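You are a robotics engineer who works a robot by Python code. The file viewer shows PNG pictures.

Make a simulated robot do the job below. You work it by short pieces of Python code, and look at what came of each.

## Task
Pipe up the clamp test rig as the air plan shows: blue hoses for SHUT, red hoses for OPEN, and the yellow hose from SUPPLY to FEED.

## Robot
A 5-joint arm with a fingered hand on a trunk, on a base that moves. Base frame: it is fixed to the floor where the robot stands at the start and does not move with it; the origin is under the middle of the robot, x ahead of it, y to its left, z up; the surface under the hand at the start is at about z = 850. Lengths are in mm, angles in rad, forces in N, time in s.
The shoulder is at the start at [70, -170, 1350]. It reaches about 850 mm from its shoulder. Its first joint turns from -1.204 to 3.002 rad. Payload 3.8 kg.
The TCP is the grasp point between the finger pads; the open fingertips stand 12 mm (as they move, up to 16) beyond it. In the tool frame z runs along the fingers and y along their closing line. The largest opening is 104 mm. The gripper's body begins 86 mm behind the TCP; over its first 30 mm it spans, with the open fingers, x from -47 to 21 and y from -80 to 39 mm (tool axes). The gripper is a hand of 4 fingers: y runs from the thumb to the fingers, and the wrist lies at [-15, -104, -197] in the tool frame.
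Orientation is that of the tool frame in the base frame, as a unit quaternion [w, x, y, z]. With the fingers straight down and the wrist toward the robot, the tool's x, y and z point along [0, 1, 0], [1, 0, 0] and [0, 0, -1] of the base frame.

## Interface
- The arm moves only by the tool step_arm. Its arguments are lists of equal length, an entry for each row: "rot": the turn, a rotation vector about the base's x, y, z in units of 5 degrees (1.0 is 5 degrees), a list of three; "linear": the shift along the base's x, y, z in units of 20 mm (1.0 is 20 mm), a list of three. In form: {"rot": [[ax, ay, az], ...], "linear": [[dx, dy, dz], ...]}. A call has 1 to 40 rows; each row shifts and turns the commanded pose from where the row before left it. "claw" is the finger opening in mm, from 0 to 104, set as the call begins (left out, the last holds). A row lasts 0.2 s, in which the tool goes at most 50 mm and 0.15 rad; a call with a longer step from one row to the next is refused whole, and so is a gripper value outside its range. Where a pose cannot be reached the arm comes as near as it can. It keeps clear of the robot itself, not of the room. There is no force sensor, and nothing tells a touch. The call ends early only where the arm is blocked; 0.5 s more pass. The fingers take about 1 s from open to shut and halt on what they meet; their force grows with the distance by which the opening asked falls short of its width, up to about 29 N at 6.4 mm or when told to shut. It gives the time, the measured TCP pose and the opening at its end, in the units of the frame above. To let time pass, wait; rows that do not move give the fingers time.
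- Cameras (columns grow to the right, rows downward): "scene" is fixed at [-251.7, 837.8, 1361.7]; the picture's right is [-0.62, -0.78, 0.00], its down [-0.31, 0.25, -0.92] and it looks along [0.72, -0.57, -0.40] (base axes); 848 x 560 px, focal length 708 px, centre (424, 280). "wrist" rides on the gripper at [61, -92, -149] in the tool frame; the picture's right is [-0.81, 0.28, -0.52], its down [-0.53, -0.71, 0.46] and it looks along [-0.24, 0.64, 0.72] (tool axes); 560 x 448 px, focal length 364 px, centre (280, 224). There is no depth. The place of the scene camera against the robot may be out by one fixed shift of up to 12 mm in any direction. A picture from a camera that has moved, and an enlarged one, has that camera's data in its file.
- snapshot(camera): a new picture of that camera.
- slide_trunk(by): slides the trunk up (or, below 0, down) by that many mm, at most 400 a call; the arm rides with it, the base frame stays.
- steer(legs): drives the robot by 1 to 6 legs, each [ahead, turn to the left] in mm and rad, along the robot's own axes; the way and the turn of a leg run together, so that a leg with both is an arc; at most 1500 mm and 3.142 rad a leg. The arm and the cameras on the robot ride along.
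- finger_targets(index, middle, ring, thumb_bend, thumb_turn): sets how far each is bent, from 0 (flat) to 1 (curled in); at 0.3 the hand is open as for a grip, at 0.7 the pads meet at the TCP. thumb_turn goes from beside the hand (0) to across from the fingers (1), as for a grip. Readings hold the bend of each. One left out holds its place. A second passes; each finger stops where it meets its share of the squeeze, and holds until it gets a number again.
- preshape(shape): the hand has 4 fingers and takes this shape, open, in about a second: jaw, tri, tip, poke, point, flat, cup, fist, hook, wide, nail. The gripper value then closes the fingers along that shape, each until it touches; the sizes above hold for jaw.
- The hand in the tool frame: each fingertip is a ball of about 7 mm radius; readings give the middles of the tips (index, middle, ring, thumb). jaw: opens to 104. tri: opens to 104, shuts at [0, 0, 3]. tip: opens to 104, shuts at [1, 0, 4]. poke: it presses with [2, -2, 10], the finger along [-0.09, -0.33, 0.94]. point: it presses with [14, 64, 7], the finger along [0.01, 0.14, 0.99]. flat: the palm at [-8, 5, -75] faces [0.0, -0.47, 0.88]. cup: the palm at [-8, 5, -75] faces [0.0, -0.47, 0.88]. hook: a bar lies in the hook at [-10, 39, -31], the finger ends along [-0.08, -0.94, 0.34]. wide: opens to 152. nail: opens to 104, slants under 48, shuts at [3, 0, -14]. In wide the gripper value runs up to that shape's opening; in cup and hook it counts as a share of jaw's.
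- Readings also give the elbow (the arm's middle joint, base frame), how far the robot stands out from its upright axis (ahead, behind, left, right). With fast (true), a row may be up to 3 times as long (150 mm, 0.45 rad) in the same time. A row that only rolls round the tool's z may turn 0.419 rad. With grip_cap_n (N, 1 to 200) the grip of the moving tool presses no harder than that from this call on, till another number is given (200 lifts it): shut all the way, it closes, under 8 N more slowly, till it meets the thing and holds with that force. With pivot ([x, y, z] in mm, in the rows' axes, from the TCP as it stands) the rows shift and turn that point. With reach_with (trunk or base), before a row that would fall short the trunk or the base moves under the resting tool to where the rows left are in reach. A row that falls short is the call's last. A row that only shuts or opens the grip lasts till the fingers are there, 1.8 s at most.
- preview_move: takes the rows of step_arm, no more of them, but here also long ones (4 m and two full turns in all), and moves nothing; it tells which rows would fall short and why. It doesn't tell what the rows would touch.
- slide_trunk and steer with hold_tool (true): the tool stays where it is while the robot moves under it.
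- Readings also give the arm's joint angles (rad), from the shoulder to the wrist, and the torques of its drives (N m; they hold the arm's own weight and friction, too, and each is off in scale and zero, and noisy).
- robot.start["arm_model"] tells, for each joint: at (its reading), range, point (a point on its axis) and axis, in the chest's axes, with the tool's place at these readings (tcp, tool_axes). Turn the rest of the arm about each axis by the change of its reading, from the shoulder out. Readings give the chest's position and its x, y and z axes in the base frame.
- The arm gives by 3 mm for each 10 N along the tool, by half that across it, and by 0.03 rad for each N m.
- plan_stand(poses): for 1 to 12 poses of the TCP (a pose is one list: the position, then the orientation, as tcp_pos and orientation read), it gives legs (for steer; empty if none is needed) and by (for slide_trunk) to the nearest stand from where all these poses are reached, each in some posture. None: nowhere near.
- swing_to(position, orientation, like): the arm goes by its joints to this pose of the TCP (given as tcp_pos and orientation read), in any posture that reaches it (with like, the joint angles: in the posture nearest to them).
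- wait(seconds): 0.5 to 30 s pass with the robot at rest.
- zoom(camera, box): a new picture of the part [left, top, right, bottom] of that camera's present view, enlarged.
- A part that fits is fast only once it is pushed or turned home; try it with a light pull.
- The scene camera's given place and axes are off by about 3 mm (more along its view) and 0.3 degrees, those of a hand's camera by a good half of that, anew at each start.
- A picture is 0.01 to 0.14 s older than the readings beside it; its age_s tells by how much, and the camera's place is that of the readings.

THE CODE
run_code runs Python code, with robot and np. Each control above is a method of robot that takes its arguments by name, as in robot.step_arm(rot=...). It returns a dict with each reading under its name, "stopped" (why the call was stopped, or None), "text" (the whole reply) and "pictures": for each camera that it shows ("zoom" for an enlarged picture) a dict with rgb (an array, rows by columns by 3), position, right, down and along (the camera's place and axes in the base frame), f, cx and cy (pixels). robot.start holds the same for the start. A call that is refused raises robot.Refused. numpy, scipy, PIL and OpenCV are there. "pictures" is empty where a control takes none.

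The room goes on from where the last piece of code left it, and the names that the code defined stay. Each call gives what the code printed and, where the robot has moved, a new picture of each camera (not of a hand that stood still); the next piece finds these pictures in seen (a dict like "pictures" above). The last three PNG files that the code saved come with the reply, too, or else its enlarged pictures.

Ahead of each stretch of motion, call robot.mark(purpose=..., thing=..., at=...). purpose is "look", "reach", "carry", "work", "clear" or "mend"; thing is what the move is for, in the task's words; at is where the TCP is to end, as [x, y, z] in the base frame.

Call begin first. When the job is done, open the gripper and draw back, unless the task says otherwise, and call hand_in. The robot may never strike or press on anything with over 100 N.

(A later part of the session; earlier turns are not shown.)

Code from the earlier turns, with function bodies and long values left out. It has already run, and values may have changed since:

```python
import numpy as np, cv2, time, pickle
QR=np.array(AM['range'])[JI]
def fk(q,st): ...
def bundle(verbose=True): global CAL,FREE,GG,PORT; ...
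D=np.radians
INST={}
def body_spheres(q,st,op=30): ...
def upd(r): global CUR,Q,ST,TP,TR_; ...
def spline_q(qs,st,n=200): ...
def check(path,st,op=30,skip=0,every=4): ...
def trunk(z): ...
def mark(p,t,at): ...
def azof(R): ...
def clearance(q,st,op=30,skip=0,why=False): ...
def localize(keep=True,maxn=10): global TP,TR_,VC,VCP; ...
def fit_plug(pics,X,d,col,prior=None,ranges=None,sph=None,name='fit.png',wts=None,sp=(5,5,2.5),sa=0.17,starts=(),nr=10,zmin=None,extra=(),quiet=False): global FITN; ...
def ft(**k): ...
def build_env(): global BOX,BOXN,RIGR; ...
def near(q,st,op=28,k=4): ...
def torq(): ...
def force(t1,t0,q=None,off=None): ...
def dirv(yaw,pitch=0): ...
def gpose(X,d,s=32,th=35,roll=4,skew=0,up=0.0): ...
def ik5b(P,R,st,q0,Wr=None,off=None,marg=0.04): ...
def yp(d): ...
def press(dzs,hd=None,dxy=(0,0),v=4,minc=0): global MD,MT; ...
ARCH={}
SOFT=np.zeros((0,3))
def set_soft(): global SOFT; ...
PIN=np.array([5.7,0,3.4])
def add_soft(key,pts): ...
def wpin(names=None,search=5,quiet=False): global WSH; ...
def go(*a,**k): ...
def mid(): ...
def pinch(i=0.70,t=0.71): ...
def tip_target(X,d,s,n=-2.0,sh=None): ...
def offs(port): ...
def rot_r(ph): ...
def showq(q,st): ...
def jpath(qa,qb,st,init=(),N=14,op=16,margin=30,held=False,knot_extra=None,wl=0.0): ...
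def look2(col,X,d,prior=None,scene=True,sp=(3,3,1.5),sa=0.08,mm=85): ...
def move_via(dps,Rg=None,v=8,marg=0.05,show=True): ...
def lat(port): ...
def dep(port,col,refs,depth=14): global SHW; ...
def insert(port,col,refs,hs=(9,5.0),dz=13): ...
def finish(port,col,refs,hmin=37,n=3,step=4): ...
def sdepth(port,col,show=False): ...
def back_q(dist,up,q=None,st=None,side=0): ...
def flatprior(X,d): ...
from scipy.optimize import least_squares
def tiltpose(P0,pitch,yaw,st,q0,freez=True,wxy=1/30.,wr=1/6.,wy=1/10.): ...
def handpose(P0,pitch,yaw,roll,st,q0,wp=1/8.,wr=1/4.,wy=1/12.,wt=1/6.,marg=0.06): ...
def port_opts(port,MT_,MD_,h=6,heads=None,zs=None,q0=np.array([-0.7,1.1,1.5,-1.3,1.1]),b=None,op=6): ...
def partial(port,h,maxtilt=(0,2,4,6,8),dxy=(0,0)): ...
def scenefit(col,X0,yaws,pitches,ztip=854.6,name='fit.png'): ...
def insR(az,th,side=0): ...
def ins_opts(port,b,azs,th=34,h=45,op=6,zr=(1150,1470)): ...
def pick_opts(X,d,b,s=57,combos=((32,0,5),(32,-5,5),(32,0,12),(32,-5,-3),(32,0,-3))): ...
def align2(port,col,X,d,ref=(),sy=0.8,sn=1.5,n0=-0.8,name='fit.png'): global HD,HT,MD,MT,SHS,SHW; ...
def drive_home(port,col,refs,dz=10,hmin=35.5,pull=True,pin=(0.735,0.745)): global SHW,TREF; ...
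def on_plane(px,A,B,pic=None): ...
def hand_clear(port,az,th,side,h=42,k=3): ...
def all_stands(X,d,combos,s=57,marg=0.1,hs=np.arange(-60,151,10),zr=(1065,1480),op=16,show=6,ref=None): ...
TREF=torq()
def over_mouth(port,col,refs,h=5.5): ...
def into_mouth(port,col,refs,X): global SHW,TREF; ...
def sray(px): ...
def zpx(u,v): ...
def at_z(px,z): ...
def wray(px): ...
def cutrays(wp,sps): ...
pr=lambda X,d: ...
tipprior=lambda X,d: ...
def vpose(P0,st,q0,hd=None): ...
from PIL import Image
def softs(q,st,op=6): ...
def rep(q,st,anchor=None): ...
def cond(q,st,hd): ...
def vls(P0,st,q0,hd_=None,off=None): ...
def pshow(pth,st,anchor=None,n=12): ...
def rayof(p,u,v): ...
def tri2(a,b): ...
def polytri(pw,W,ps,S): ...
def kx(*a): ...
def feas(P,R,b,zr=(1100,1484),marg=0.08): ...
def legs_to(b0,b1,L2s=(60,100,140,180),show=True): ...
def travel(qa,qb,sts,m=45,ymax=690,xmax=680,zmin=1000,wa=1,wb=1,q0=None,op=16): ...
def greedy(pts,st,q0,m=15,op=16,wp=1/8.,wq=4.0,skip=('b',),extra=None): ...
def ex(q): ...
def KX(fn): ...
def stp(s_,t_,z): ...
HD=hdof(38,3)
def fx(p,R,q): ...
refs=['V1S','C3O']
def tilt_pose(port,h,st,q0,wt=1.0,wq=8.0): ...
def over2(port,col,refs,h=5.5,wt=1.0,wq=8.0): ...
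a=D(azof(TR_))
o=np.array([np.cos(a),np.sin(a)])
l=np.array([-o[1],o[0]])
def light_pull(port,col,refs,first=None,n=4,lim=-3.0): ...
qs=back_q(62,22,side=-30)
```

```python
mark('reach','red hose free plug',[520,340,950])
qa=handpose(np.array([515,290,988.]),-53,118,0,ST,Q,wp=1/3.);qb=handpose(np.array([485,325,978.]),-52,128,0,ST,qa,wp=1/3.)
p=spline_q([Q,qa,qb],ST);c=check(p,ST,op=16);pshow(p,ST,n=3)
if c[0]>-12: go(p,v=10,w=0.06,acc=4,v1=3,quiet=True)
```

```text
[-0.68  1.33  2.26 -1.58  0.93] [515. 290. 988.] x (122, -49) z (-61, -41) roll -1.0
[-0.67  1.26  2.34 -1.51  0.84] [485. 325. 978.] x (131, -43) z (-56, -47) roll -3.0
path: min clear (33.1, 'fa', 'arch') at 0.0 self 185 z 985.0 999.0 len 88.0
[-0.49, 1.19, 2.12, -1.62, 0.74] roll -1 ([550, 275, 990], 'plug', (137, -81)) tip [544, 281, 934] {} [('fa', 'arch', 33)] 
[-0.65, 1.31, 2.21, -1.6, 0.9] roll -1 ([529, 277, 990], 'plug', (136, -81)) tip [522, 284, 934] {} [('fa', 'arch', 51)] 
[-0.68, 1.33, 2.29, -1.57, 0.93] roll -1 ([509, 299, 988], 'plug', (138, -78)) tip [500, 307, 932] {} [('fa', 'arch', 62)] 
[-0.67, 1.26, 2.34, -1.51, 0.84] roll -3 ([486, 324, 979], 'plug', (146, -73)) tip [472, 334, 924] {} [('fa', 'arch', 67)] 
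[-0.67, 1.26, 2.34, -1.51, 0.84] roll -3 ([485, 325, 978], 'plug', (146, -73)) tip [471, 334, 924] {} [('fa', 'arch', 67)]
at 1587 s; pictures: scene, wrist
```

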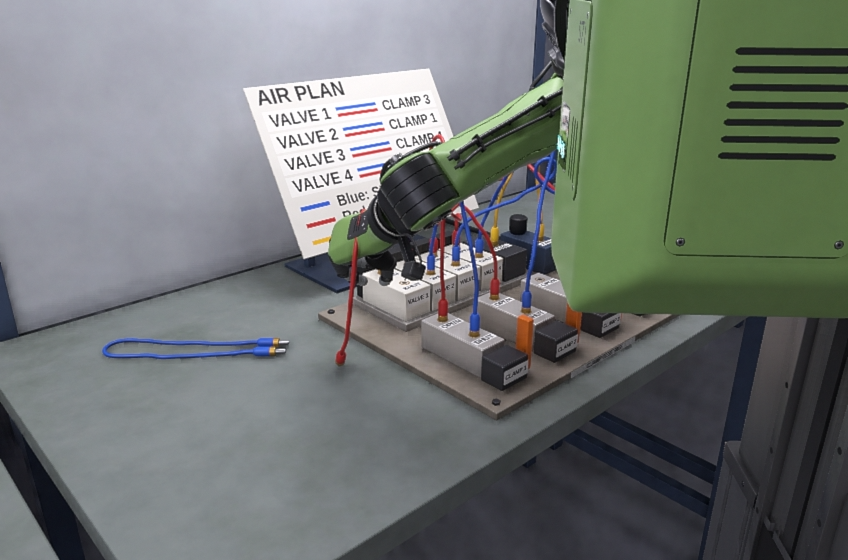

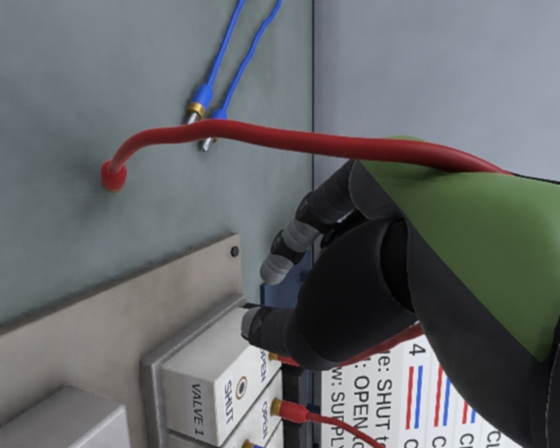

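```python
z=robot.zoom(camera='scene',box=[270,160,480,380]);Image.fromarray(z['pictures']['zoom']['rgb']).save('z1.png')
z=robot.zoom(camera='wrist',box=[60,100,220,230]);Image.fromarray(z['pictures']['zoom']['rgb']).save('z2.png')
pw=seen['wrist'];ps=seen['scene']
print(tri2(rayof(pw,113,178),rayof(ps,341,357)))
_=polytri(pw,[(117,165),(140,138),(200,128),(300,144),(400,152),(490,166)],ps,[(342,351),(347,330),(351,295),(353,260),(357,235),(362,212)])
```

```text
(array([505.8 , 381.67, 861.42]), np.float64(11.691416319232872))
(117, 165) [491. 389. 881.] 9.5
(140, 138) [471. 400. 914.] 0.2
(200, 128) [454. 402. 963.] 0.4
(300, 144) [ 455.  395. 1006.] 0.2
(400, 152) [ 453.  392. 1042.] 0.1
(490, 166) [ 450.  387. 1067.] 0.2
at 1587 s; pictures: z1.png, z2.png
```

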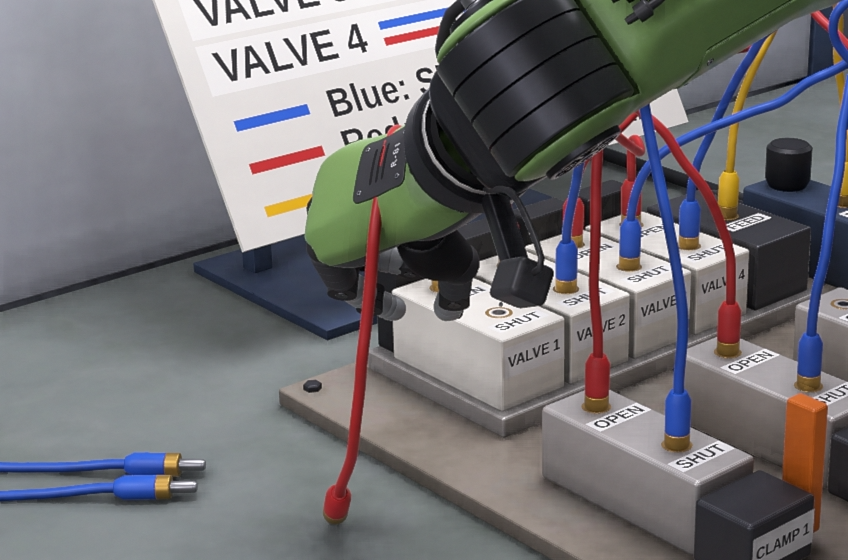

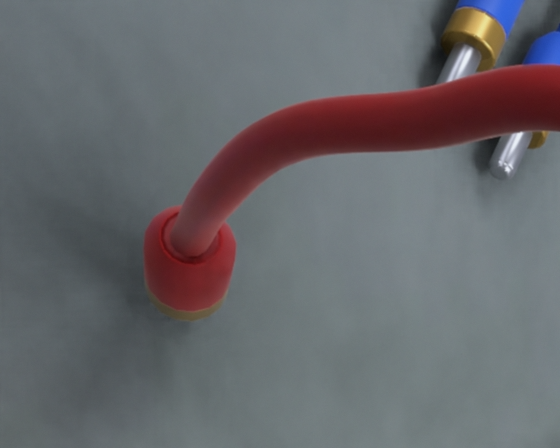

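```python
mark('mend','red hose, slip the hand out from under it',[405,340,935])
qa=handpose(np.array([450,325,950.]),-30,135,0,ST,Q,wp=1/3.);qb=handpose(np.array([395,335,935.]),-15,135,0,ST,qa,wp=1/3.)
p=spline_q([Q,qa,qb],ST);c=check(p,ST,op=16);pshow(p,ST,n=4)
if c[0]>10 and c[1]>30: go(p,v=9,w=0.06,acc=4,v1=3,quiet=True)
```

```text
[-0.99  1.59  2.37 -1.38  1.46] [450. 325. 950.] x (126, -32) z (-57, -58) roll -1.0
[-1.01  1.48  2.45 -1.34  1.57] [395. 335. 935.] x (120, -20) z (-69, -70) roll -3.0
path: min clear (58.0, 'rtip', 'arch') at 0.78 self 150 z 940.0 983.0 len 110.0
[-0.65, 1.24, 2.34, -1.51, 0.81] roll -3 ([486, 325, 976], 'plug', (146, -73)) tip [471, 334, 921] {} [('fa', 'arch', 65)] 
[-0.83, 1.46, 2.34, -1.45, 1.12] roll -2 ([483, 319, 972], 'plug', (140, -71)) tip [469, 330, 918] {} [('tip_', 'arch', 67)] 
[-0.95, 1.57, 2.36, -1.4, 1.35] roll -2 ([464, 321, 958], 'plug', (136, -66)) tip [448, 337, 906] {} [('rtip', 'arch', 62)] 
[-1.0, 1.58, 2.38, -1.37, 1.5] roll -1 ([441, 328, 947], 'plug', (130, -60)) tip [423, 350, 897] {} [('rtip', 'arch', 58)] 
[-1.01, 1.48, 2.45, -1.34, 1.57] roll -3 ([395, 335, 935], 'plug', (125, -50)) tip [374, 365, 891] {} [('rtip', 'plugC1O', 62)]
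at 1592 s; pictures: scene, wrist
```

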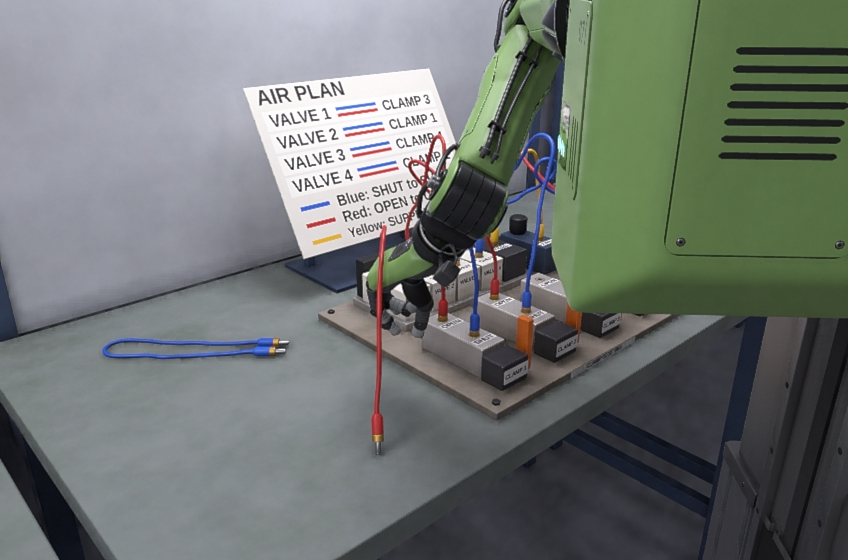

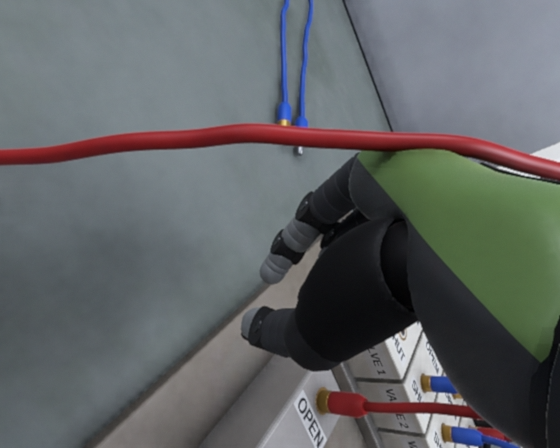

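```python
ps=seen['scene'];pw=seen['wrist']
o,dd=rayof(ps,379,454);X0=o+dd*(854-o[2])/dd[2];print(X0)
XF,dF=scenefit('red',X0,(135,145,155),(-50,-40,-30))
_=polytri(pw,[(5,158),(130,143),(260,133),(400,141),(480,151),(555,172)],ps,[(377,410),(379,370),(380,330),(380,290),(382,255),(384,226)])
```

```text
[306.7  461.66 854.  ]
48 [298.  451.2 854.5] (147, -64)
48 [298.  451.2 854.5] (147, -64)
48 [298.  451.2 854.5] (147, -64)
48 [298.1 451.3 854.5] (145, -64)
fit n [48] err 0.1 tip [298.0, 451.3, 854.5] yaw 147.1 pitch -63.7
(5, 158) [337. 439. 887.] 6.8
(130, 143) [361. 421. 934.] 0.1
(260, 133) [381. 404. 982.] 0.2
(400, 141) [ 408.  383. 1020.] 0.0
(480, 151) [ 425.  368. 1041.] 0.5
(555, 172) [ 448.  349. 1060.] 0.2
at 1592 s; pictures: fit.png
```

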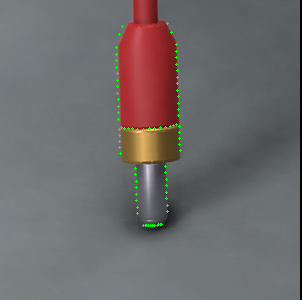

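```python
dF=dirv(147,-60)
add_soft('p',[XF-dF*48,[353,411,934],[373,394,982],[400,373,1020],[440,339,1060],[490,305,1080],[550,265,1060],[590,237,1010],[602,228,972]])
for cb in ((33,0,3),(33,-6,3),(33,-12,3),(33,6,3)):
    G,R=gpose(XF,dF,57,*cb);print(cb,G.round(),[(q.round(2).tolist(),round(z),round(cond(q,np.r_[ST[:3],z],HD))) for q,z in feas(G,R,ST[:3],marg=0.04)])
print(ST)
```

```text
(33, 0, 3) [322. 436. 904.] []
(33, -6, 3) [322. 436. 904.] []
(33, -12, 3) [322. 436. 904.] []
(33, 6, 3) [322. 436. 904.] []
[ -66.    399.3     0.85 1340.  ]
at 1592 s; pictures: none, as the robot has not moved
```

```python
for h in (0.85,0.7,0.55,0.4,0.25):
    o=[]
    for ro in (-60,-45,-30,-15,0,15,30):
        G,R=gpose(XF,dF,57,33,ro,3)
        for q,z in feas(G,R,np.r_[ST[:2],h],zr=(1065,1484),marg=0.04): o.append((ro,round(z),q.round(2).tolist()))
    print(h,o)
for ro in (-45,-15,15):
    G,R=gpose(XF,dF,57,33,ro,3);print(ro,'z',yp(R[:,2]),'yz',R[2,1].round(2))
```

```text
0.85 [(30, 1466, [-0.75, 0.39, 1.81, 0.02, -0.26])]
0.7 [(15, 1376, [-0.69, 0.29, 2.26, -0.63, -0.33]), (30, 1309, [-0.82, 0.67, 2.39, -0.45, -0.07])]
0.55 []
0.4 []
0.25 []
-45 z (-99, -51) yz -0.31
-15 z (-56, -62) yz -0.08
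15 z (-3, -61) yz 0.17
at 1592 s; pictures: none, as the robot has not moved
```

```python
for x,y in ((-100,360),(-130,325),(-160,290),(-130,380),(-170,340),(-200,300),(-110,290),(-140,250)):
  for h in (0.85,0.7,0.55,0.4):
    b=(x,y,h);o=[]
    for ro in (-20,-10,0,10):
        G,R=gpose(XF,dF,57,33,ro,3)
        for q,z in feas(G,R,b,zr=(1150,1484),marg=0.08): o.append((ro,round(z)))
    c=[(az,round(z),round(cond(q,np.r_[b,z],HD))) for az in (-15,0,15) for q,z in feas(PORT['C3O']+[0,0,58],insR(az,35,2),b)]
    if o or c: print(b,'pick',o,'C3O',c)
```

```text
(-100, 360, 0.7) pick [] C3O [(15, 1473, 88)]
(-100, 360, 0.55) pick [] C3O [(15, 1435, 105)]
(-100, 360, 0.4) pick [] C3O [(-15, 1476, 65), (0, 1428, 76), (15, 1382, 97)]
(-130, 325, 0.7) pick [(10, 1308)] C3O [(15, 1467, 92)]
(-130, 325, 0.55) pick [(10, 1265)] C3O [(0, 1472, 78), (15, 1419, 100)]
(-130, 325, 0.4) pick [] C3O [(-15, 1433, 46), (0, 1396, 58), (15, 1355, 82)]
(-160, 290, 0.85) pick [(10, 1287)] C3O []
(-160, 290, 0.7) pick [(10, 1261)] C3O [(15, 1452, 93)]
(-160, 290, 0.55) pick [(10, 1384)] C3O [(0, 1442, 67), (15, 1395, 88)]
(-160, 290, 0.4) pick [(10, 1368)] C3O [(-15, 1372, 15), (0, 1352, 37), (15, 1318, 66)]
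(-130, 380, 0.85) pick [] C3O [(15, 1446, 67)]
(-130, 380, 0.7) pick [] C3O [(15, 1439, 94)]
(-130, 380, 0.55) pick [] C3O [(0, 1463, 84), (15, 1403, 110)]
(-130, 380, 0.4) pick [] C3O [(-15, 1444, 58), (0, 1398, 75), (15, 1348, 101)]
(-170, 340, 0.85) pick [(0, 1281), (10, 1330)] C3O [(15, 1451, 79)]
(-170, 340, 0.7) pick [] C3O [(15, 1427, 99)]
(-170, 340, 0.55) pick [] C3O [(0, 1433, 76), (15, 1379, 102)]
(-170, 340, 0.4) pick [(10, 1176)] C3O [(0, 1353, 55), (15, 1307, 84)]
(-200, 300, 0.85) pick [(0, 1272), (10, 1384), (10, 1189)] C3O [(15, 1451, 86)]
(-200, 300, 0.7) pick [] C3O [(15, 1413, 97)]
(-200, 300, 0.55) pick [] C3O [(-15, 1446, 49), (0, 1400, 61), (15, 1352, 88)]
(-200, 300, 0.4) pick [(10, 1283)] C3O [(-15, 1317, 1), (0, 1303, 35), (15, 1263, 70)]
(-110, 290, 0.55) pick [] C3O [(15, 1437, 93)]
(-110, 290, 0.4) pick [] C3O [(-15, 1443, 49), (0, 1406, 50), (15, 1372, 70)]
(-140, 250, 0.7) pick [] C3O [(15, 1472, 88)]
(-140, 250, 0.55) pick [] C3O [(0, 1451, 63), (15, 1409, 77)]
(-140, 250, 0.4) pick [] C3O [(-15, 1366, 8), (0, 1354, 23), (15, 1330, 51)]
at 1592 s; pictures: none, as the robot has not moved
```

```python
print(ST, Q.round(2), CUR['opening'])
def grip_fit(X,d,st,q0,s=57,th=33,freez=True,wth=1/6.,wsk=1/5.,wro=1/12.,yzmax=0.08,zr=(1100,1484),marg=0.06,quiet=False):
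    G=X-d*s
    def parts(x):
        s_=np.r_[st[:3],x[5]*100];t,R,_,_=fk(x[:5],s_);v=R.T@d
        return t+R@PIN,np.degrees(np.arctan2(v[2],v[0])),np.degrees(np.arcsin(v[1])),R
    def res(x):
        p,t_,sk,R=parts(x);return np.r_[(p-G),(t_-th)*wth,(sk-2)*wsk,max(0,R[2,1]-yzmax)*57*wro*2,(x[5]*100-st[3])/(150 if freez else 0.1)]
    x=least_squares(res,np.r_[np.clip(q0,QR[:,0]+marg+.01,QR[:,1]-marg-.01),np.clip(st[3],zr[0]+1,zr[1]-1)/100],bounds=(np.r_[QR[:,0]+marg,zr[0]/100],np.r_[QR[:,1]-marg,zr[1]/100]))
    p,t_,sk,R=parts(x.x);s_=np.r_[st[:3],x.x[5]*100]
    if not quiet: print(np.round(st[:3],2).tolist(),round(s_[3]),x.x[:5].round(2).tolist(),'cost',round(x.cost,2),'th',round(t_),'skew',round(sk),'yz',R[2,1].round(2),'z',yp(R[:,2]),[(n[0],n[1],round(n[2])) for n in near(x.x[:5],s_,16,2)],'self',round(clearance(x.x[:5],s_,16,0,True)[4]))
    return x.x[:5],s_,x.cost
for h in (0.85,1.0,0.7):
    for q0 in (Q,np.array([-0.7,0.4,2.2,-0.6,-0.2]),np.array([-0.9,1.0,2.4,-1.2,0.9])):
        grip_fit(XF,dF,np.r_[ST[:2],h,ST[3]],q0)
```

```text
[ -66.    399.3     0.85 1340.  ] [-1.06  1.59  2.45 -1.35  1.69] 16.1
[-66.0, 399.3, 0.85] 1339 [-0.71, 0.59, 2.45, -1.05, 0.11] cost 0.73 th 39 skew 6 yz -0.01 z (-25, -69) [('rtip', 'arch', -4), ('ttip', 'arch', 4)] self 105
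[-66.0, 399.3, 0.85] 1432 [-0.76, 0.44, 2.06, -0.41, -0.2] cost 0.49 th 36 skew 5 yz 0.12 z (2, -63) [('rtip', 'arch', -2), ('ttip', 'arch', 3)] self 107
[-66.0, 399.3, 0.85] 1339 [-0.71, 0.59, 2.45, -1.05, 0.11] cost 0.73 th 39 skew 6 yz -0.01 z (-25, -69) [('rtip', 'arch', -4), ('ttip', 'arch', 4)] self 105
[-66.0, 399.3, 1.0] 1323 [-0.4, 0.51, 2.45, -1.95, 0.47] cost 0.79 th 39 skew 5 yz -0.34 z (-96, -60) [('rtip', 'arch', -1), ('rdip', 'arch', 0)] self 110
[-66.0, 399.3, 1.0] 1323 [-0.4, 0.51, 2.45, -1.95, 0.47] cost 0.79 th 39 skew 5 yz -0.34 z (-96, -60) [('rtip', 'arch', -1), ('rdip', 'arch', 0)] self 110
[-66.0, 399.3, 1.0] 1323 [-0.4, 0.51, 2.45, -1.95, 0.47] cost 0.79 th 39 skew 5 yz -0.34 z (-96, -60) [('rtip', 'arch', -1), ('rdip', 'arch', 0)] self 110
[-66.0, 399.3, 0.7] 1288 [-0.84, 0.85, 2.45, -0.48, -0.06] cost 1.2 th 32 skew 4 yz 0.23 z (20, -54) [('rtip', 'arch', -1), ('ttip', 'arch', 2)] self 121
[-66.0, 399.3, 0.7] 1340 [-0.62, 0.27, 2.41, -0.96, -0.37] cost 0.0 th 33 skew 2 yz 0.06 z (-16, -62) [('rtip', 'arch', -2), ('ttip', 'arch', 4)] self 77
[-66.0, 399.3, 0.7] 1340 [-0.62, 0.27, 2.41, -0.96, -0.37] cost 0.0 th 33 skew 2 yz 0.06 z (-16, -62) [('rtip', 'arch', -2), ('ttip', 'arch', 4)] self 77
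at 1592 s; pictures: none, as the robot has not moved
```

```python
stg=np.r_[ST[:3],1392.]
qg,_,_=grip_fit(XF,dF,stg,np.array([-0.72,0.5,2.25,-0.7,-0.1]),freez=False)
t,R,_,_=fk(qg,stg);G=t+R@PIN
qp=ik5b(G-R[:,2]*38,R,stg,qg,None,PIN,0.06)[0];print(qp.round(2),showq(qp,stg),near(qp,stg,16,2))
pth=jpath(Q,qp,stg,op=16,margin=22);c=check(pth,stg,op=16);pshow(pth,stg,n=6)
```

```text
[-66.0, 399.3, 0.85] 1392 [-0.8, 0.57, 2.22, -0.56, -0.06] cost 0.56 th 38 skew 6 yz 0.1 z (1, -65) [('rtip', 'arch', -3), ('ttip', 'arch', 3)] self 134
[-0.85  0.65  2.37 -0.69  0.02] ([306, 435, 938], 'plug', (167, -54), 'z', (-1, -67)) [('rtip', 'arch', 27.7), ('ttip', 'arch', 29.2)]
path: min clear (-4.7, 'ipip', 'arch') at 0.1 self 126 z 944.0 996.0 len 213.0
[-1.06, 1.59, 2.45, -1.35, 1.69] roll -3 ([395, 338, 990], 'plug', (125, -50)) tip [374, 367, 946] {'p': [(-6, 'ipip'), (-3, 'rprox')]} [('ipip', 'arch', -6)] 
[-1.01, 1.42, 2.48, -1.34, 1.36] roll -7 ([376, 329, 985], 'plug', (139, -53)) tip [350, 351, 939] {'p': [(3, 'ipip')]} [('ipip', 'arch', 4)] 
[-1.02, 1.27, 2.47, -1.28, 1.08] roll -13 ([346, 314, 965], 'plug', (154, -52)) tip [314, 329, 920] {} [('rmcp', 'arch', 21)] 
[-0.99, 1.1, 2.45, -1.17, 0.76] roll -15 ([324, 323, 948], 'plug', (165, -49)) tip [288, 332, 905] {} [('rmcp', 'arch', 27)] 
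[-0.95, 0.96, 2.45, -1.05, 0.47] roll -12 ([310, 355, 944], 'plug', (172, -49)) tip [273, 360, 901] {} [('rpip', 'arch', 22)] 
[-0.9, 0.82, 2.43, -0.89, 0.23] roll -4 ([306, 395, 942], 'plug', (173, -51)) tip [271, 399, 898] {} [('rdip', 'arch', 22)] 
[-0.85, 0.66, 2.37, -0.69, 0.02] roll 4 ([306, 434, 938], 'plug', (168, -54)) tip [273, 441, 892] {} [('rtip', 'arch', 27)] 
[-0.85, 0.65, 2.37, -0.69, 0.02] roll 4 ([306, 435, 938], 'plug', (167, -54)) tip [273, 443, 892] {} [('rtip', 'arch', 28)]
at 1592 s; pictures: none, as the robot has not moved
```

```python
mark('reach','red hose free plug',G)
trunk(1392);go(pth,v=14,w=0.10,acc=4,v1=3,quiet=True);ft(ring=.62)
ps=seen['scene']
z=robot.zoom(camera='scene',box=[290,200,520,480]);Image.fromarray(z['pictures']['zoom']['rgb']).save('z1.png')
```

```text
t 1592.8 stopped None tcp [398.3, 332.8, 992.6] op 16.1 st [-64.0, 398.7, 0.85, 1392.5] q [-1.06, 1.59, 2.45, -1.34, 1.69] model-meas [0.6, 0.4, 2.0] 0.17
{'ring': 0.62} t 1599.3 fingers op 16.1 bend [0.62, 0.86, 0.62, 0.65, 0.99] [[5.9, 15.6, 4.4], [-10.0, -13.5, -30.2], [-26.9, 17.7, 0.3], [4.9, -15.3, 2.4]]
at 1599 s; pictures: scene, wrist, z1.png
```

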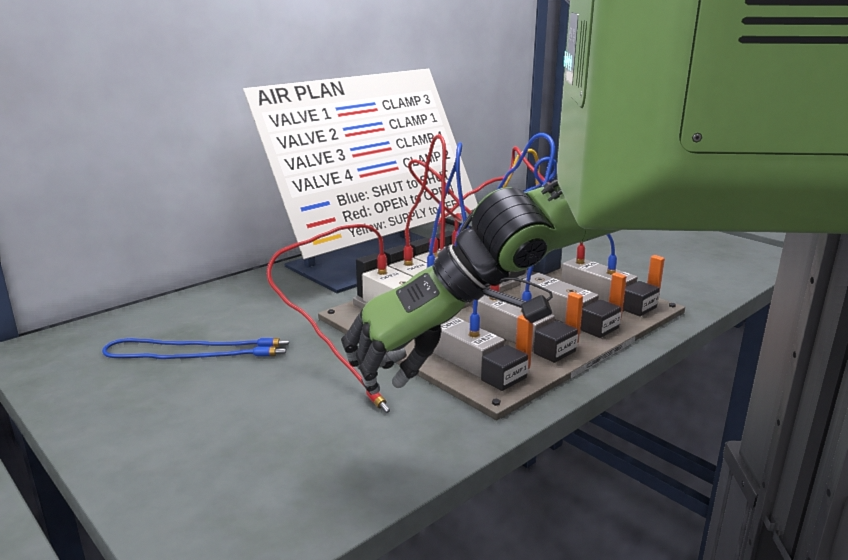

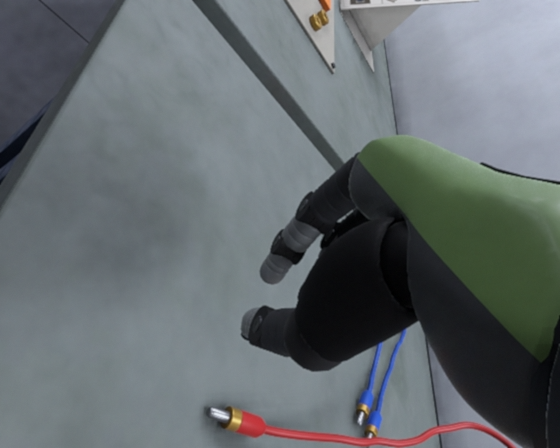

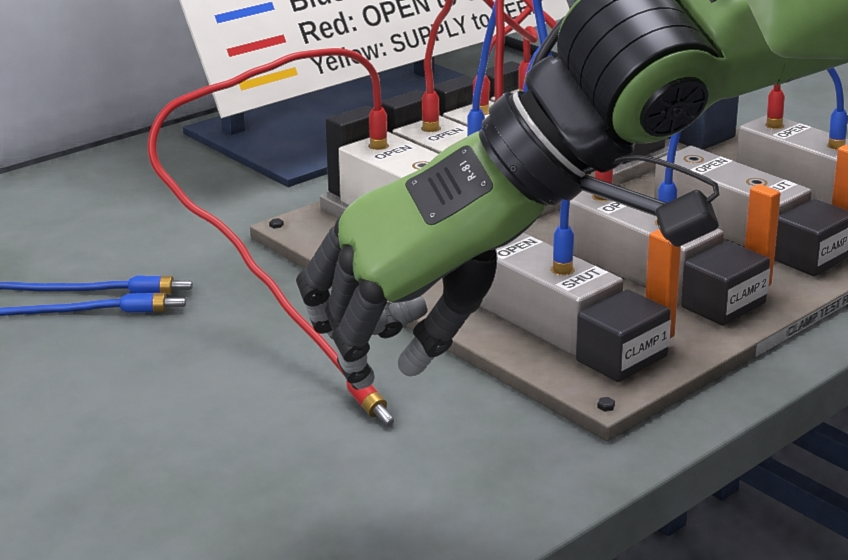

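```python
ARCH.pop('p');set_soft()
o,dd=rayof(seen['scene'],388,412);X0=o+dd*(854-o[2])/dd[2]+[-8.7,-10.4,0];print(X0)
SHW=np.array([-1.,0,0]);best=[]
for yw,pt in ((185,-20),(195,-25),(200,-32),(190,-35)):
    X,d=look2('red',X0,dirv(yw,pt),prior=tipprior,scene=True,sp=(5,5,2),sa=0.15);best.append((sum(FITN),X,d))
best.sort(key=lambda a:-a[0]);XF,dF=best[0][1:];print(XF,yp(dF))
for z in (1392,1360,1330,1300): grip_fit(XF,dF,np.r_[ST[:3],z],Q,freez=False)
```

```text
[361.05 393.16 854.  ]
fit n [33, 54] err 0.11 tip [359.7, 392.5, 855.1] yaw 177.7 pitch -15.2
  theta -8.1 side -9.0 {'i': [-31.8, 57.5, 91.0], 'm': [-25.6, 27.0, 127.5], 'r': [0.1, 54.5, 99.7], 't': [-35.9, 26.8, 93.1]} op 16.1
fit n [49, 31] err 0.11 tip [357.6, 392.9, 855.0] yaw 175.9 pitch -12.4
  theta -10.9 side -7.2 {'i': [-35.9, 56.7, 88.5], 'm': [-30.5, 26.7, 125.5], 'r': [-4.4, 54.9, 98.8], 't': [-39.2, 26.0, 90.7]} op 16.1
fit n [49, 28] err 0.12 tip [357.6, 392.8, 855.1] yaw 176.0 pitch -12.2
  theta -11.1 side -7.2 {'i': [-36.1, 56.8, 88.3], 'm': [-30.9, 26.8, 125.3], 'r': [-4.7, 54.9, 98.6], 't': [-39.4, 26.1, 90.5]} op 16.1
fit n [35, 59] err 0.09 tip [360.0, 392.6, 855.8] yaw 176.0 pitch -12.0
  theta -11.3 side -7.3 {'i': [-38.9, 56.9, 88.0], 'm': [-33.8, 27.0, 125.1], 'r': [-7.5, 55.0, 98.5], 't': [-42.2, 26.2, 90.2]} op 16.1
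[359.99 392.6  855.75] (176, -12)
[-66.2, 398.6, 0.85] 1392 [-0.76, 0.87, 1.74, 0.08, 0.47] cost 27.88 th -5 skew -15 yz 0.31 z (37, -68) [('wrist', 'arch', -20), ('wr1', 'arch', -8)] self 195
[-66.2, 398.6, 0.85] 1360 [-0.84, 1.1, 1.79, 0.12, 0.7] cost 17.96 th 3 skew -12 yz 0.27 z (55, -73) [('wrist', 'arch', -45), ('wr1', 'arch', -11)] self 228
[-66.2, 398.6, 0.85] 1330 [-0.96, 1.43, 1.83, 0.15, 1.01] cost 6.88 th 13 skew -6 yz 0.13 z (97, -83) [('fa', 'arch', -41), ('wrist', 'arch', -22)] self 255
[-66.2, 398.6, 0.85] 1300 [-1.08, 1.83, 2.23, -0.72, 1.26] cost 21.14 th -3 skew -10 yz -0.22 z (-52, -68) [('itip', 'table', 6), ('ttip', 'table', 12)] self 206
at 1599 s; pictures: 3606_zoom.png, 3607_zoom.png, 3608_zoom.png
```

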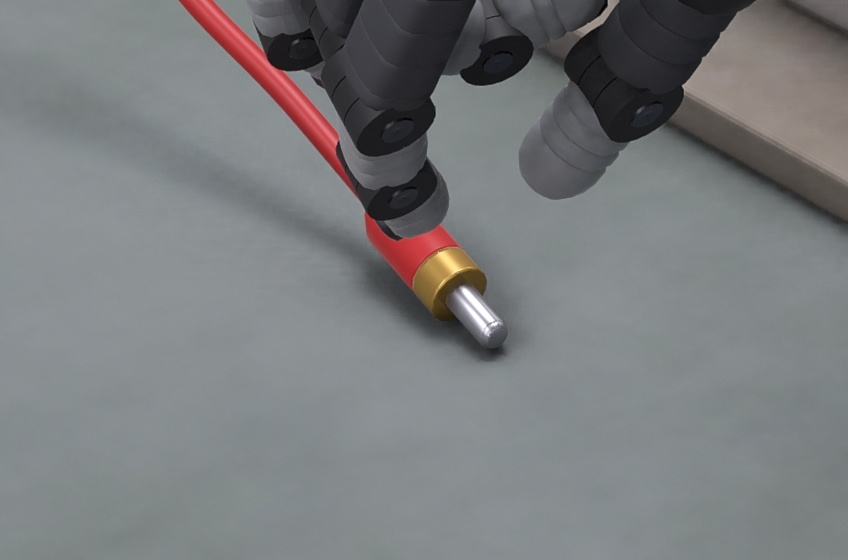

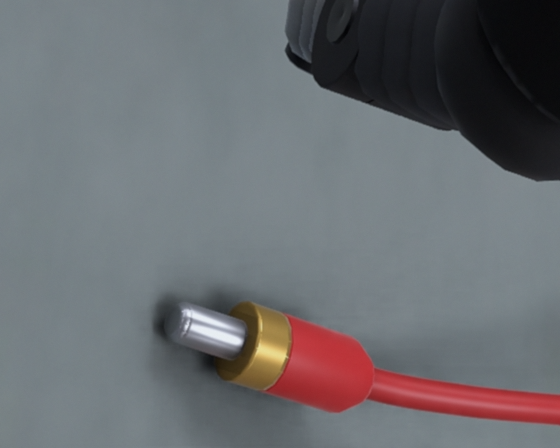

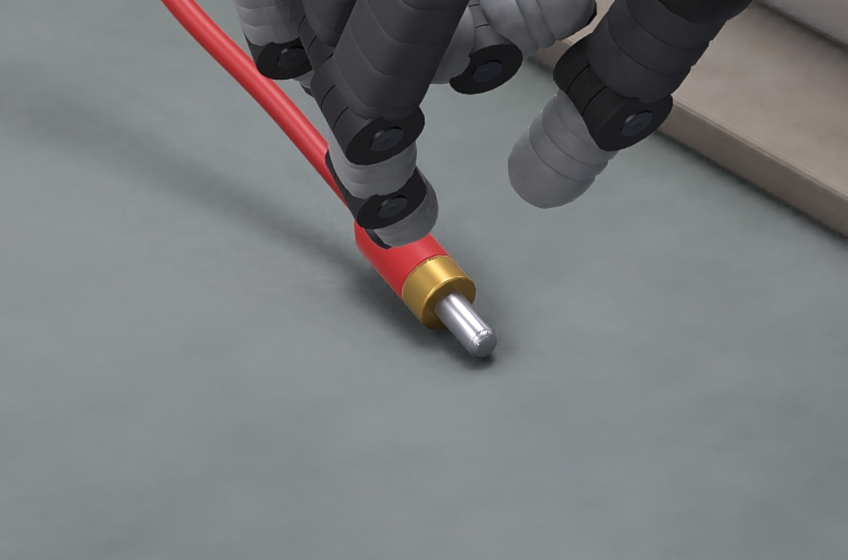

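```python
XF=np.array([359.,392.7,855.3]);dF=dirv(176.3,-13)
def pinch_fit(X,d,st,q0,s=57,sk0=0,wsk=1/6.,th=20,wth=1/30.,m=12,quiet=False):
    G=X-d*s
    def parts(q):
        t,R,_,_=fk(q,st);v=R.T@d;return t+R@PIN,np.degrees(np.arctan2(v[2],v[0])),np.degrees(np.arcsin(v[1])),R
    def res(q):
        p,t_,sk,R=parts(q);P,r=body_spheres(q,st,16);dd=np.linalg.norm(P[:,None]-SOFT[None],axis=2).min(1)-r-3
        return np.r_[(p-G),(t_-th)*wth,(sk-sk0)*wsk,max(0,abs(R[2,1]+0.05)-0.15)*20,np.maximum(0,m-dd)/8]
    q=least_squares(res,np.clip(q0,QR[:,0]+.08,QR[:,1]-.08),bounds=(QR[:,0]+.07,QR[:,1]-.07),max_nfev=60).x;p,t_,sk,R=parts(q)
    if not quiet: print(round(st[3]),q.round(2).tolist(),'th',round(t_),'skew',round(sk),'yz',R[2,1].round(2),'x',yp(R[:,0]),'z',yp(R[:,2]),[(n[0],n[1],round(n[2])) for n in near(q,st,16,3)])
    return q
for z in (1392,1350,1310):
    for q0 in (Q,np.array([-0.7,1.0,2.0,-0.9,0.9])): pinch_fit(XF,dF,np.r_[ST[:3],z],q0)
```

```text
1392 [-0.76, 0.82, 1.87, -0.18, 0.04] th -18 skew -1 yz 0.1 x (173, -31) z (7, -59) [('ttip', 'table', 8), ('itip', 'table', 11), ('wrist', 'arch', 16)]
1392 [-0.76, 0.82, 1.87, -0.18, 0.04] th -18 skew -1 yz 0.1 x (173, -31) z (7, -59) [('ttip', 'table', 8), ('itip', 'table', 11), ('wrist', 'arch', 16)]
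1350 [-0.86, 1.11, 2.03, -0.32, 0.38] th -11 skew -1 yz 0.04 x (175, -24) z (1, -66) [('ttip', 'table', 9), ('itip', 'table', 10), ('wrist', 'arch', 11)]
1350 [-0.86, 1.11, 2.03, -0.32, 0.38] th -11 skew -1 yz 0.04 x (175, -24) z (1, -66) [('ttip', 'table', 9), ('itip', 'table', 10), ('wrist', 'arch', 11)]
1310 [-1.05, 1.73, 2.17, -0.55, 1.02] th -4 skew -1 yz -0.2 x (176, -17) z (-41, -70) [('itip', 'table', 7), ('ttip', 'table', 12), ('idip', 'table', 15)]
1310 [-1.05, 1.73, 2.17, -0.55, 1.02] th -4 skew -1 yz -0.2 x (176, -17) z (-41, -70) [('itip', 'table', 7), ('ttip', 'table', 12), ('idip', 'table', 15)]
at 1599 s; pictures: none, as the robot has not moved
```

```python
qg=pinch_fit(XF,dF,ST,Q);t,R,_,_=fk(qg,ST);G=t+R@PIN
qp=ik5b(G-R[:,2]*24,R,ST,qg,None,PIN,0.06)[0];qm_=(Q+qp)/2;tm,Rm,_,_=fk(qm_,ST)
qm_=ik5b(np.array([352,410,918.]),Rm,ST,qm_,None,PIN,0.06)[0]
p=spline_q([Q,qm_,qp],ST);c=check(p,ST,op=16);pshow(p,ST,n=3)
mark('reach','red hose free plug',G)
if c[0]>5:
    go(p,v=14,w=0.08,acc=4,v1=3,quiet=True)
    XF,dF=look2('red',XF,dF,prior=tipprior,scene=True,sp=(4,4,1.5),sa=0.12)
```

```text
1392 [-0.76, 0.82, 1.87, -0.18, 0.04] th -18 skew -1 yz 0.1 x (173, -31) z (7, -59) [('ttip', 'table', 8), ('itip', 'table', 11), ('wrist', 'arch', 16)]
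path: min clear (26.2, 'wrist', 'arch') at 1.0 self 130 z 894.0 942.0 len 118.0
[-0.85, 0.64, 2.37, -0.69, 0.01] roll 4 ([304, 434, 936], 'plug', (167, -54)) tip [271, 441, 890] {} [('ttip', 'table', 77)] 
[-0.86, 0.84, 2.27, -0.58, 0.14] roll 3 ([338, 417, 926], 'plug', (173, -55)) tip [305, 422, 879] {} [('ttip', 'table', 67)] 
[-0.86, 0.91, 2.15, -0.45, 0.17] roll 2 ([366, 403, 908], 'plug', (176, -56)) tip [335, 405, 861] {} [('ttip', 'table', 49)] 
[-0.83, 0.94, 1.99, -0.28, 0.14] roll 3 ([402, 388, 889], 'plug', (177, -59)) tip [372, 390, 840] {} [('wrist', 'arch', 27)] 
[-0.83, 0.94, 1.99, -0.27, 0.14] roll 3 ([402, 388, 889], 'plug', (177, -59)) tip [373, 389, 840] {} [('wrist', 'arch', 26)] 
fit n [56, 37] err 0.14 tip [360.9, 390.5, 854.0] yaw 178.1 pitch -10.9
  theta -17.2 side -0.6 {'i': [47.4, 14.0, 25.7], 'm': [52.1, -15.1, 63.5], 'r': [77.5, 15.8, 39.4], 't': [47.4, -16.9, 28.0]} op 16.1
at 1602 s; pictures: scene, wrist, 3610_zoom.png, 3611_zoom.png
```

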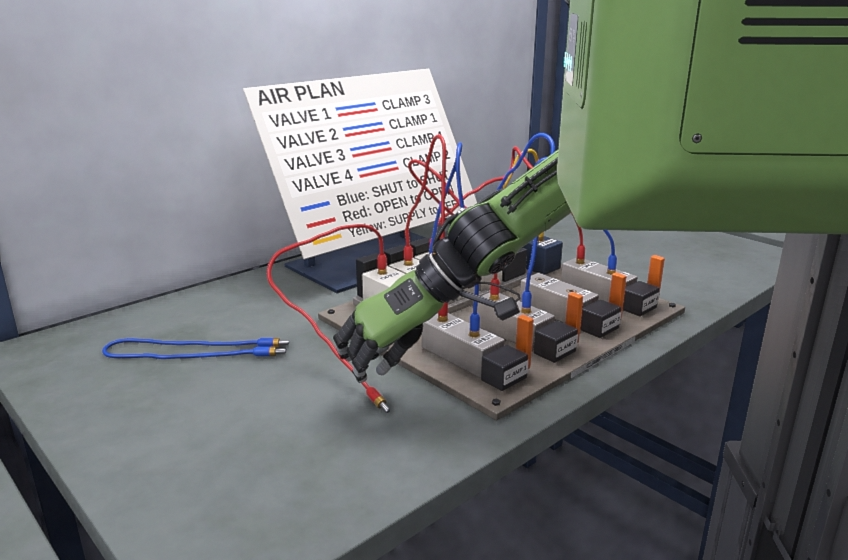

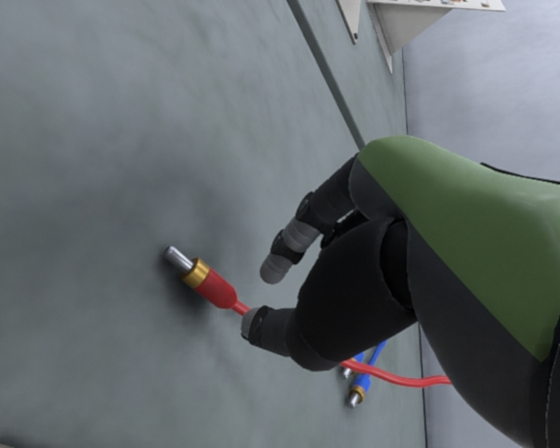

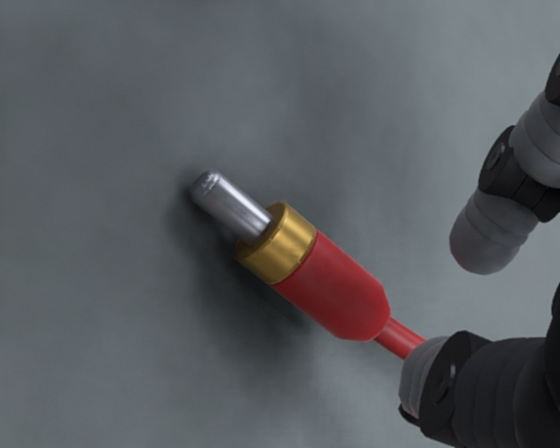

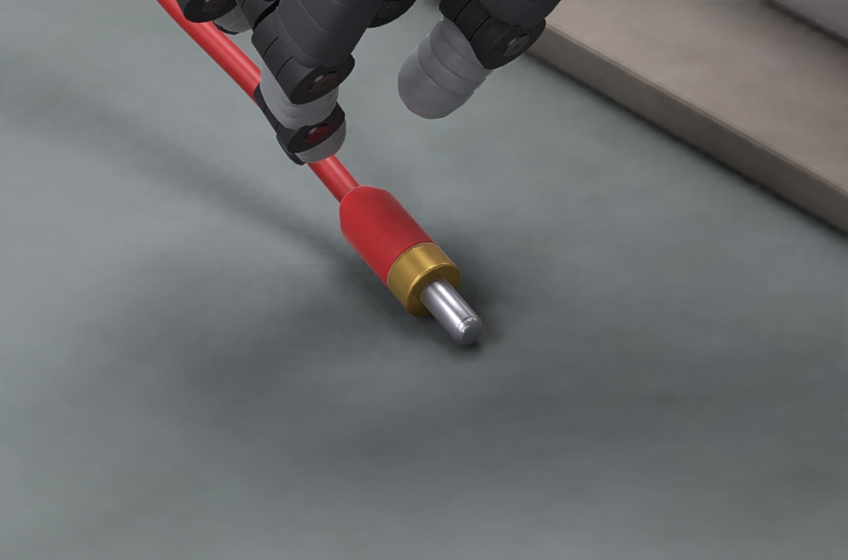

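```python
T0_=torq();dp=tip_target(XF,dF,56,-1.0,SHW);print(dp,mid()+SHW+dp)
move_via([dp*[0.75,0.9,0.5],dp],v=6);print(force(torq(),T0_)[0],mid()+SHW)
XF,dF=look2('red',XF,dF,prior=tipprior,scene=True,sp=(4,4,1.5),sa=0.12)
```

```text
[ 13.77   2.4  -25.61] [416.03 388.66 863.57]
err [-2.   3.7  2.4] [-0.74  0.78  1.86 -0.2  -0.  ] [('ttip', 'table', 2.2), ('itip', 'table', 5.2)]
[ 0.  -1.4  0.8] [417.03 390.38 863.32]
fit n [27, 64] err 0.13 tip [361.7, 390.7, 854.3] yaw 178.2 pitch -12.6
  theta -19.2 side -3.4 {'i': [56.7, 16.5, -4.4], 'm': [58.6, -12.7, 33.5], 'r': [86.4, 16.9, 10.2], 't': [55.2, -14.3, -2.2]} op 16.1
at 1604 s; pictures: scene, wrist, 3614_zoom.png, 3615_zoom.png
```

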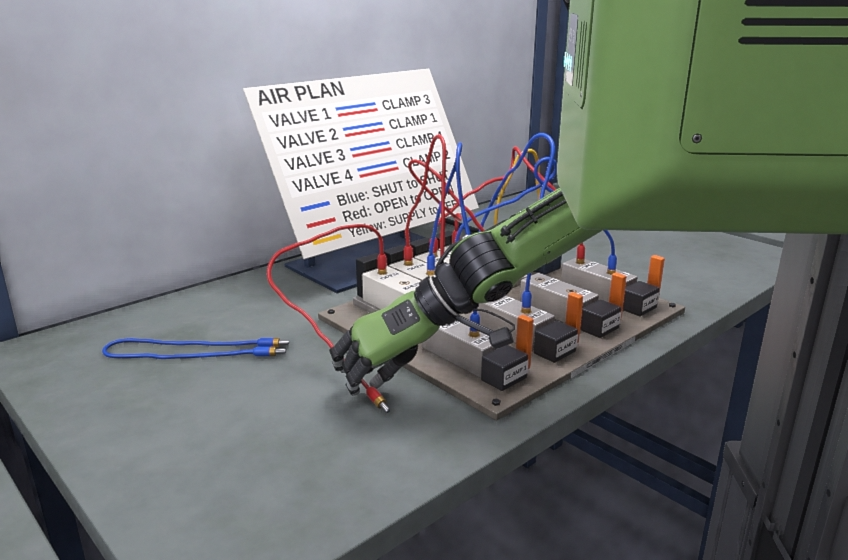

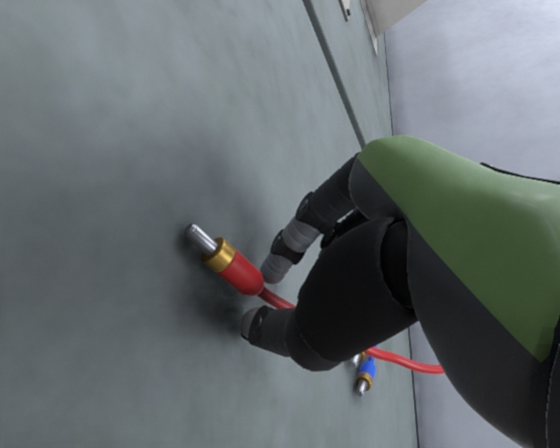

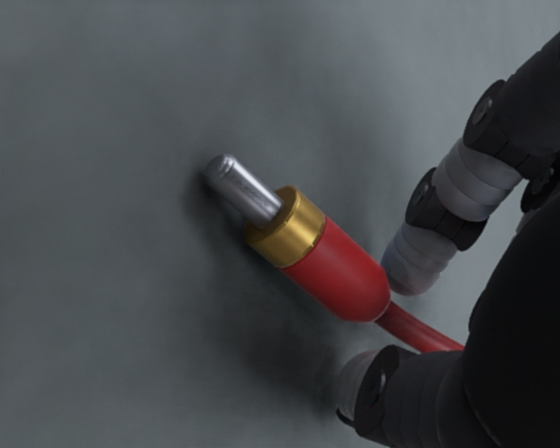

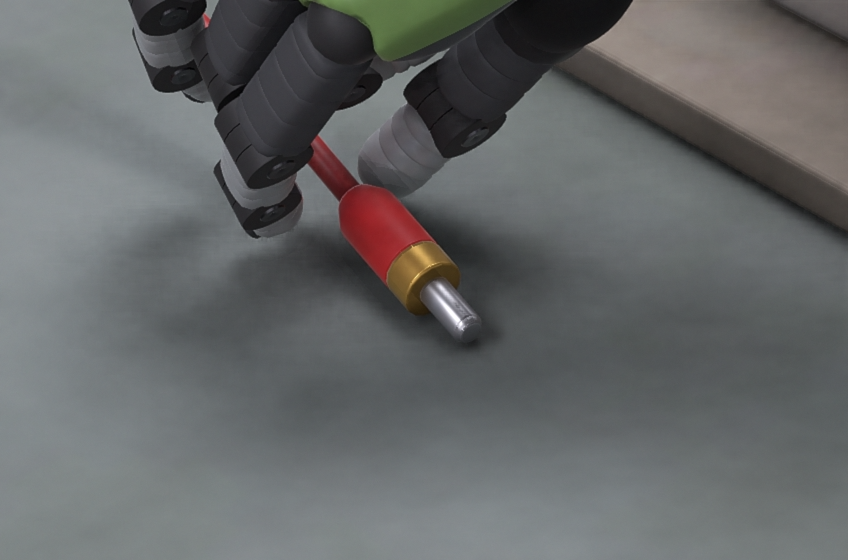

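```python
move_via([[0,0,1.6]],v=3,show=False);print(pinch(.712,.722))
XF,dF=look2('red',XF,dF,prior=None,scene=True,sp=(4,4,1.5),sa=0.12)
for z in (1392,1350):
  for yw,pt in ((120,20),(120,0),(140,-10),(100,30)):
    print(z,yw,pt,end=' ');q=handpose(np.array([450,440,930.]),pt,yw,-3,np.r_[ST[:3],z],np.array([-0.8,1.3,1.9,-0.5,1.2]),wp=1/3.)
```

```text
{'index': 0.712, 'thumb_bend': 0.722, 'thumb_turn': 0.965} t 1605.2 fingers op 3.9 bend [0.68, 0.86, 0.62, 0.69, 1.0] [[5.7, 9.3, 3.9], [-10.0, -13.5, -30.2], [-26.9, 17.7, 0.3], [4.6, -8.7, 3.4]] 
   pinch op 3.9 apart 18.0
True
fit n [41, 40] err 0.19 tip [361.8, 391.4, 855.1] yaw 176.3 pitch -8.4
  theta -23.1 side -0.9 {'i': [55.7, 11.3, 1.4], 'm': [56.3, -11.5, 38.9], 'r': [84.4, 19.2, 17.5], 't': [56.2, -6.7, 2.3]} op 3.9
1392 120 20 [-0.68  0.98  1.99 -0.54  1.69] [450. 439. 930.] x (105, 25) z (95, -64) roll 4.0
1392 120 0 [-0.33  0.62  2.11 -1.35  0.89] [450. 440. 930.] x (105, -7) z (-65, -83) roll 1.0
1392 140 -10 [-0.34  0.61  2.11 -1.27  0.49] [450. 440. 930.] x (125, -18) z (-55, -72) roll -0.0
1392 100 30 [-0.69  0.97  1.98 -0.54  1.89] [450. 440. 930.] x (94, 32) z (96, -58) roll -1.0
1350 120 20 [-0.9   1.58  2.03 -0.4   2.06] [450. 440. 930.] x (118, 19) z (128, -70) roll -3.0
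1350 120 0 [-1.09  2.02  2.14 -0.71  2.28] [450. 440. 931.] x (122, 1) z (-162, -85) roll -5.0
1350 140 -10 [-1.09  2.07  2.13 -0.66  1.99] [450. 440. 931.] x (140, -7) z (-85, -80) roll -7.0
1350 100 30 [-0.82  1.33  2.11 -0.63  2.2 ] [450. 440. 930.] x (95, 28) z (104, -62) roll -4.0
at 1606 s; pictures: scene, wrist, 3620_zoom.png, 3621_zoom.png
```

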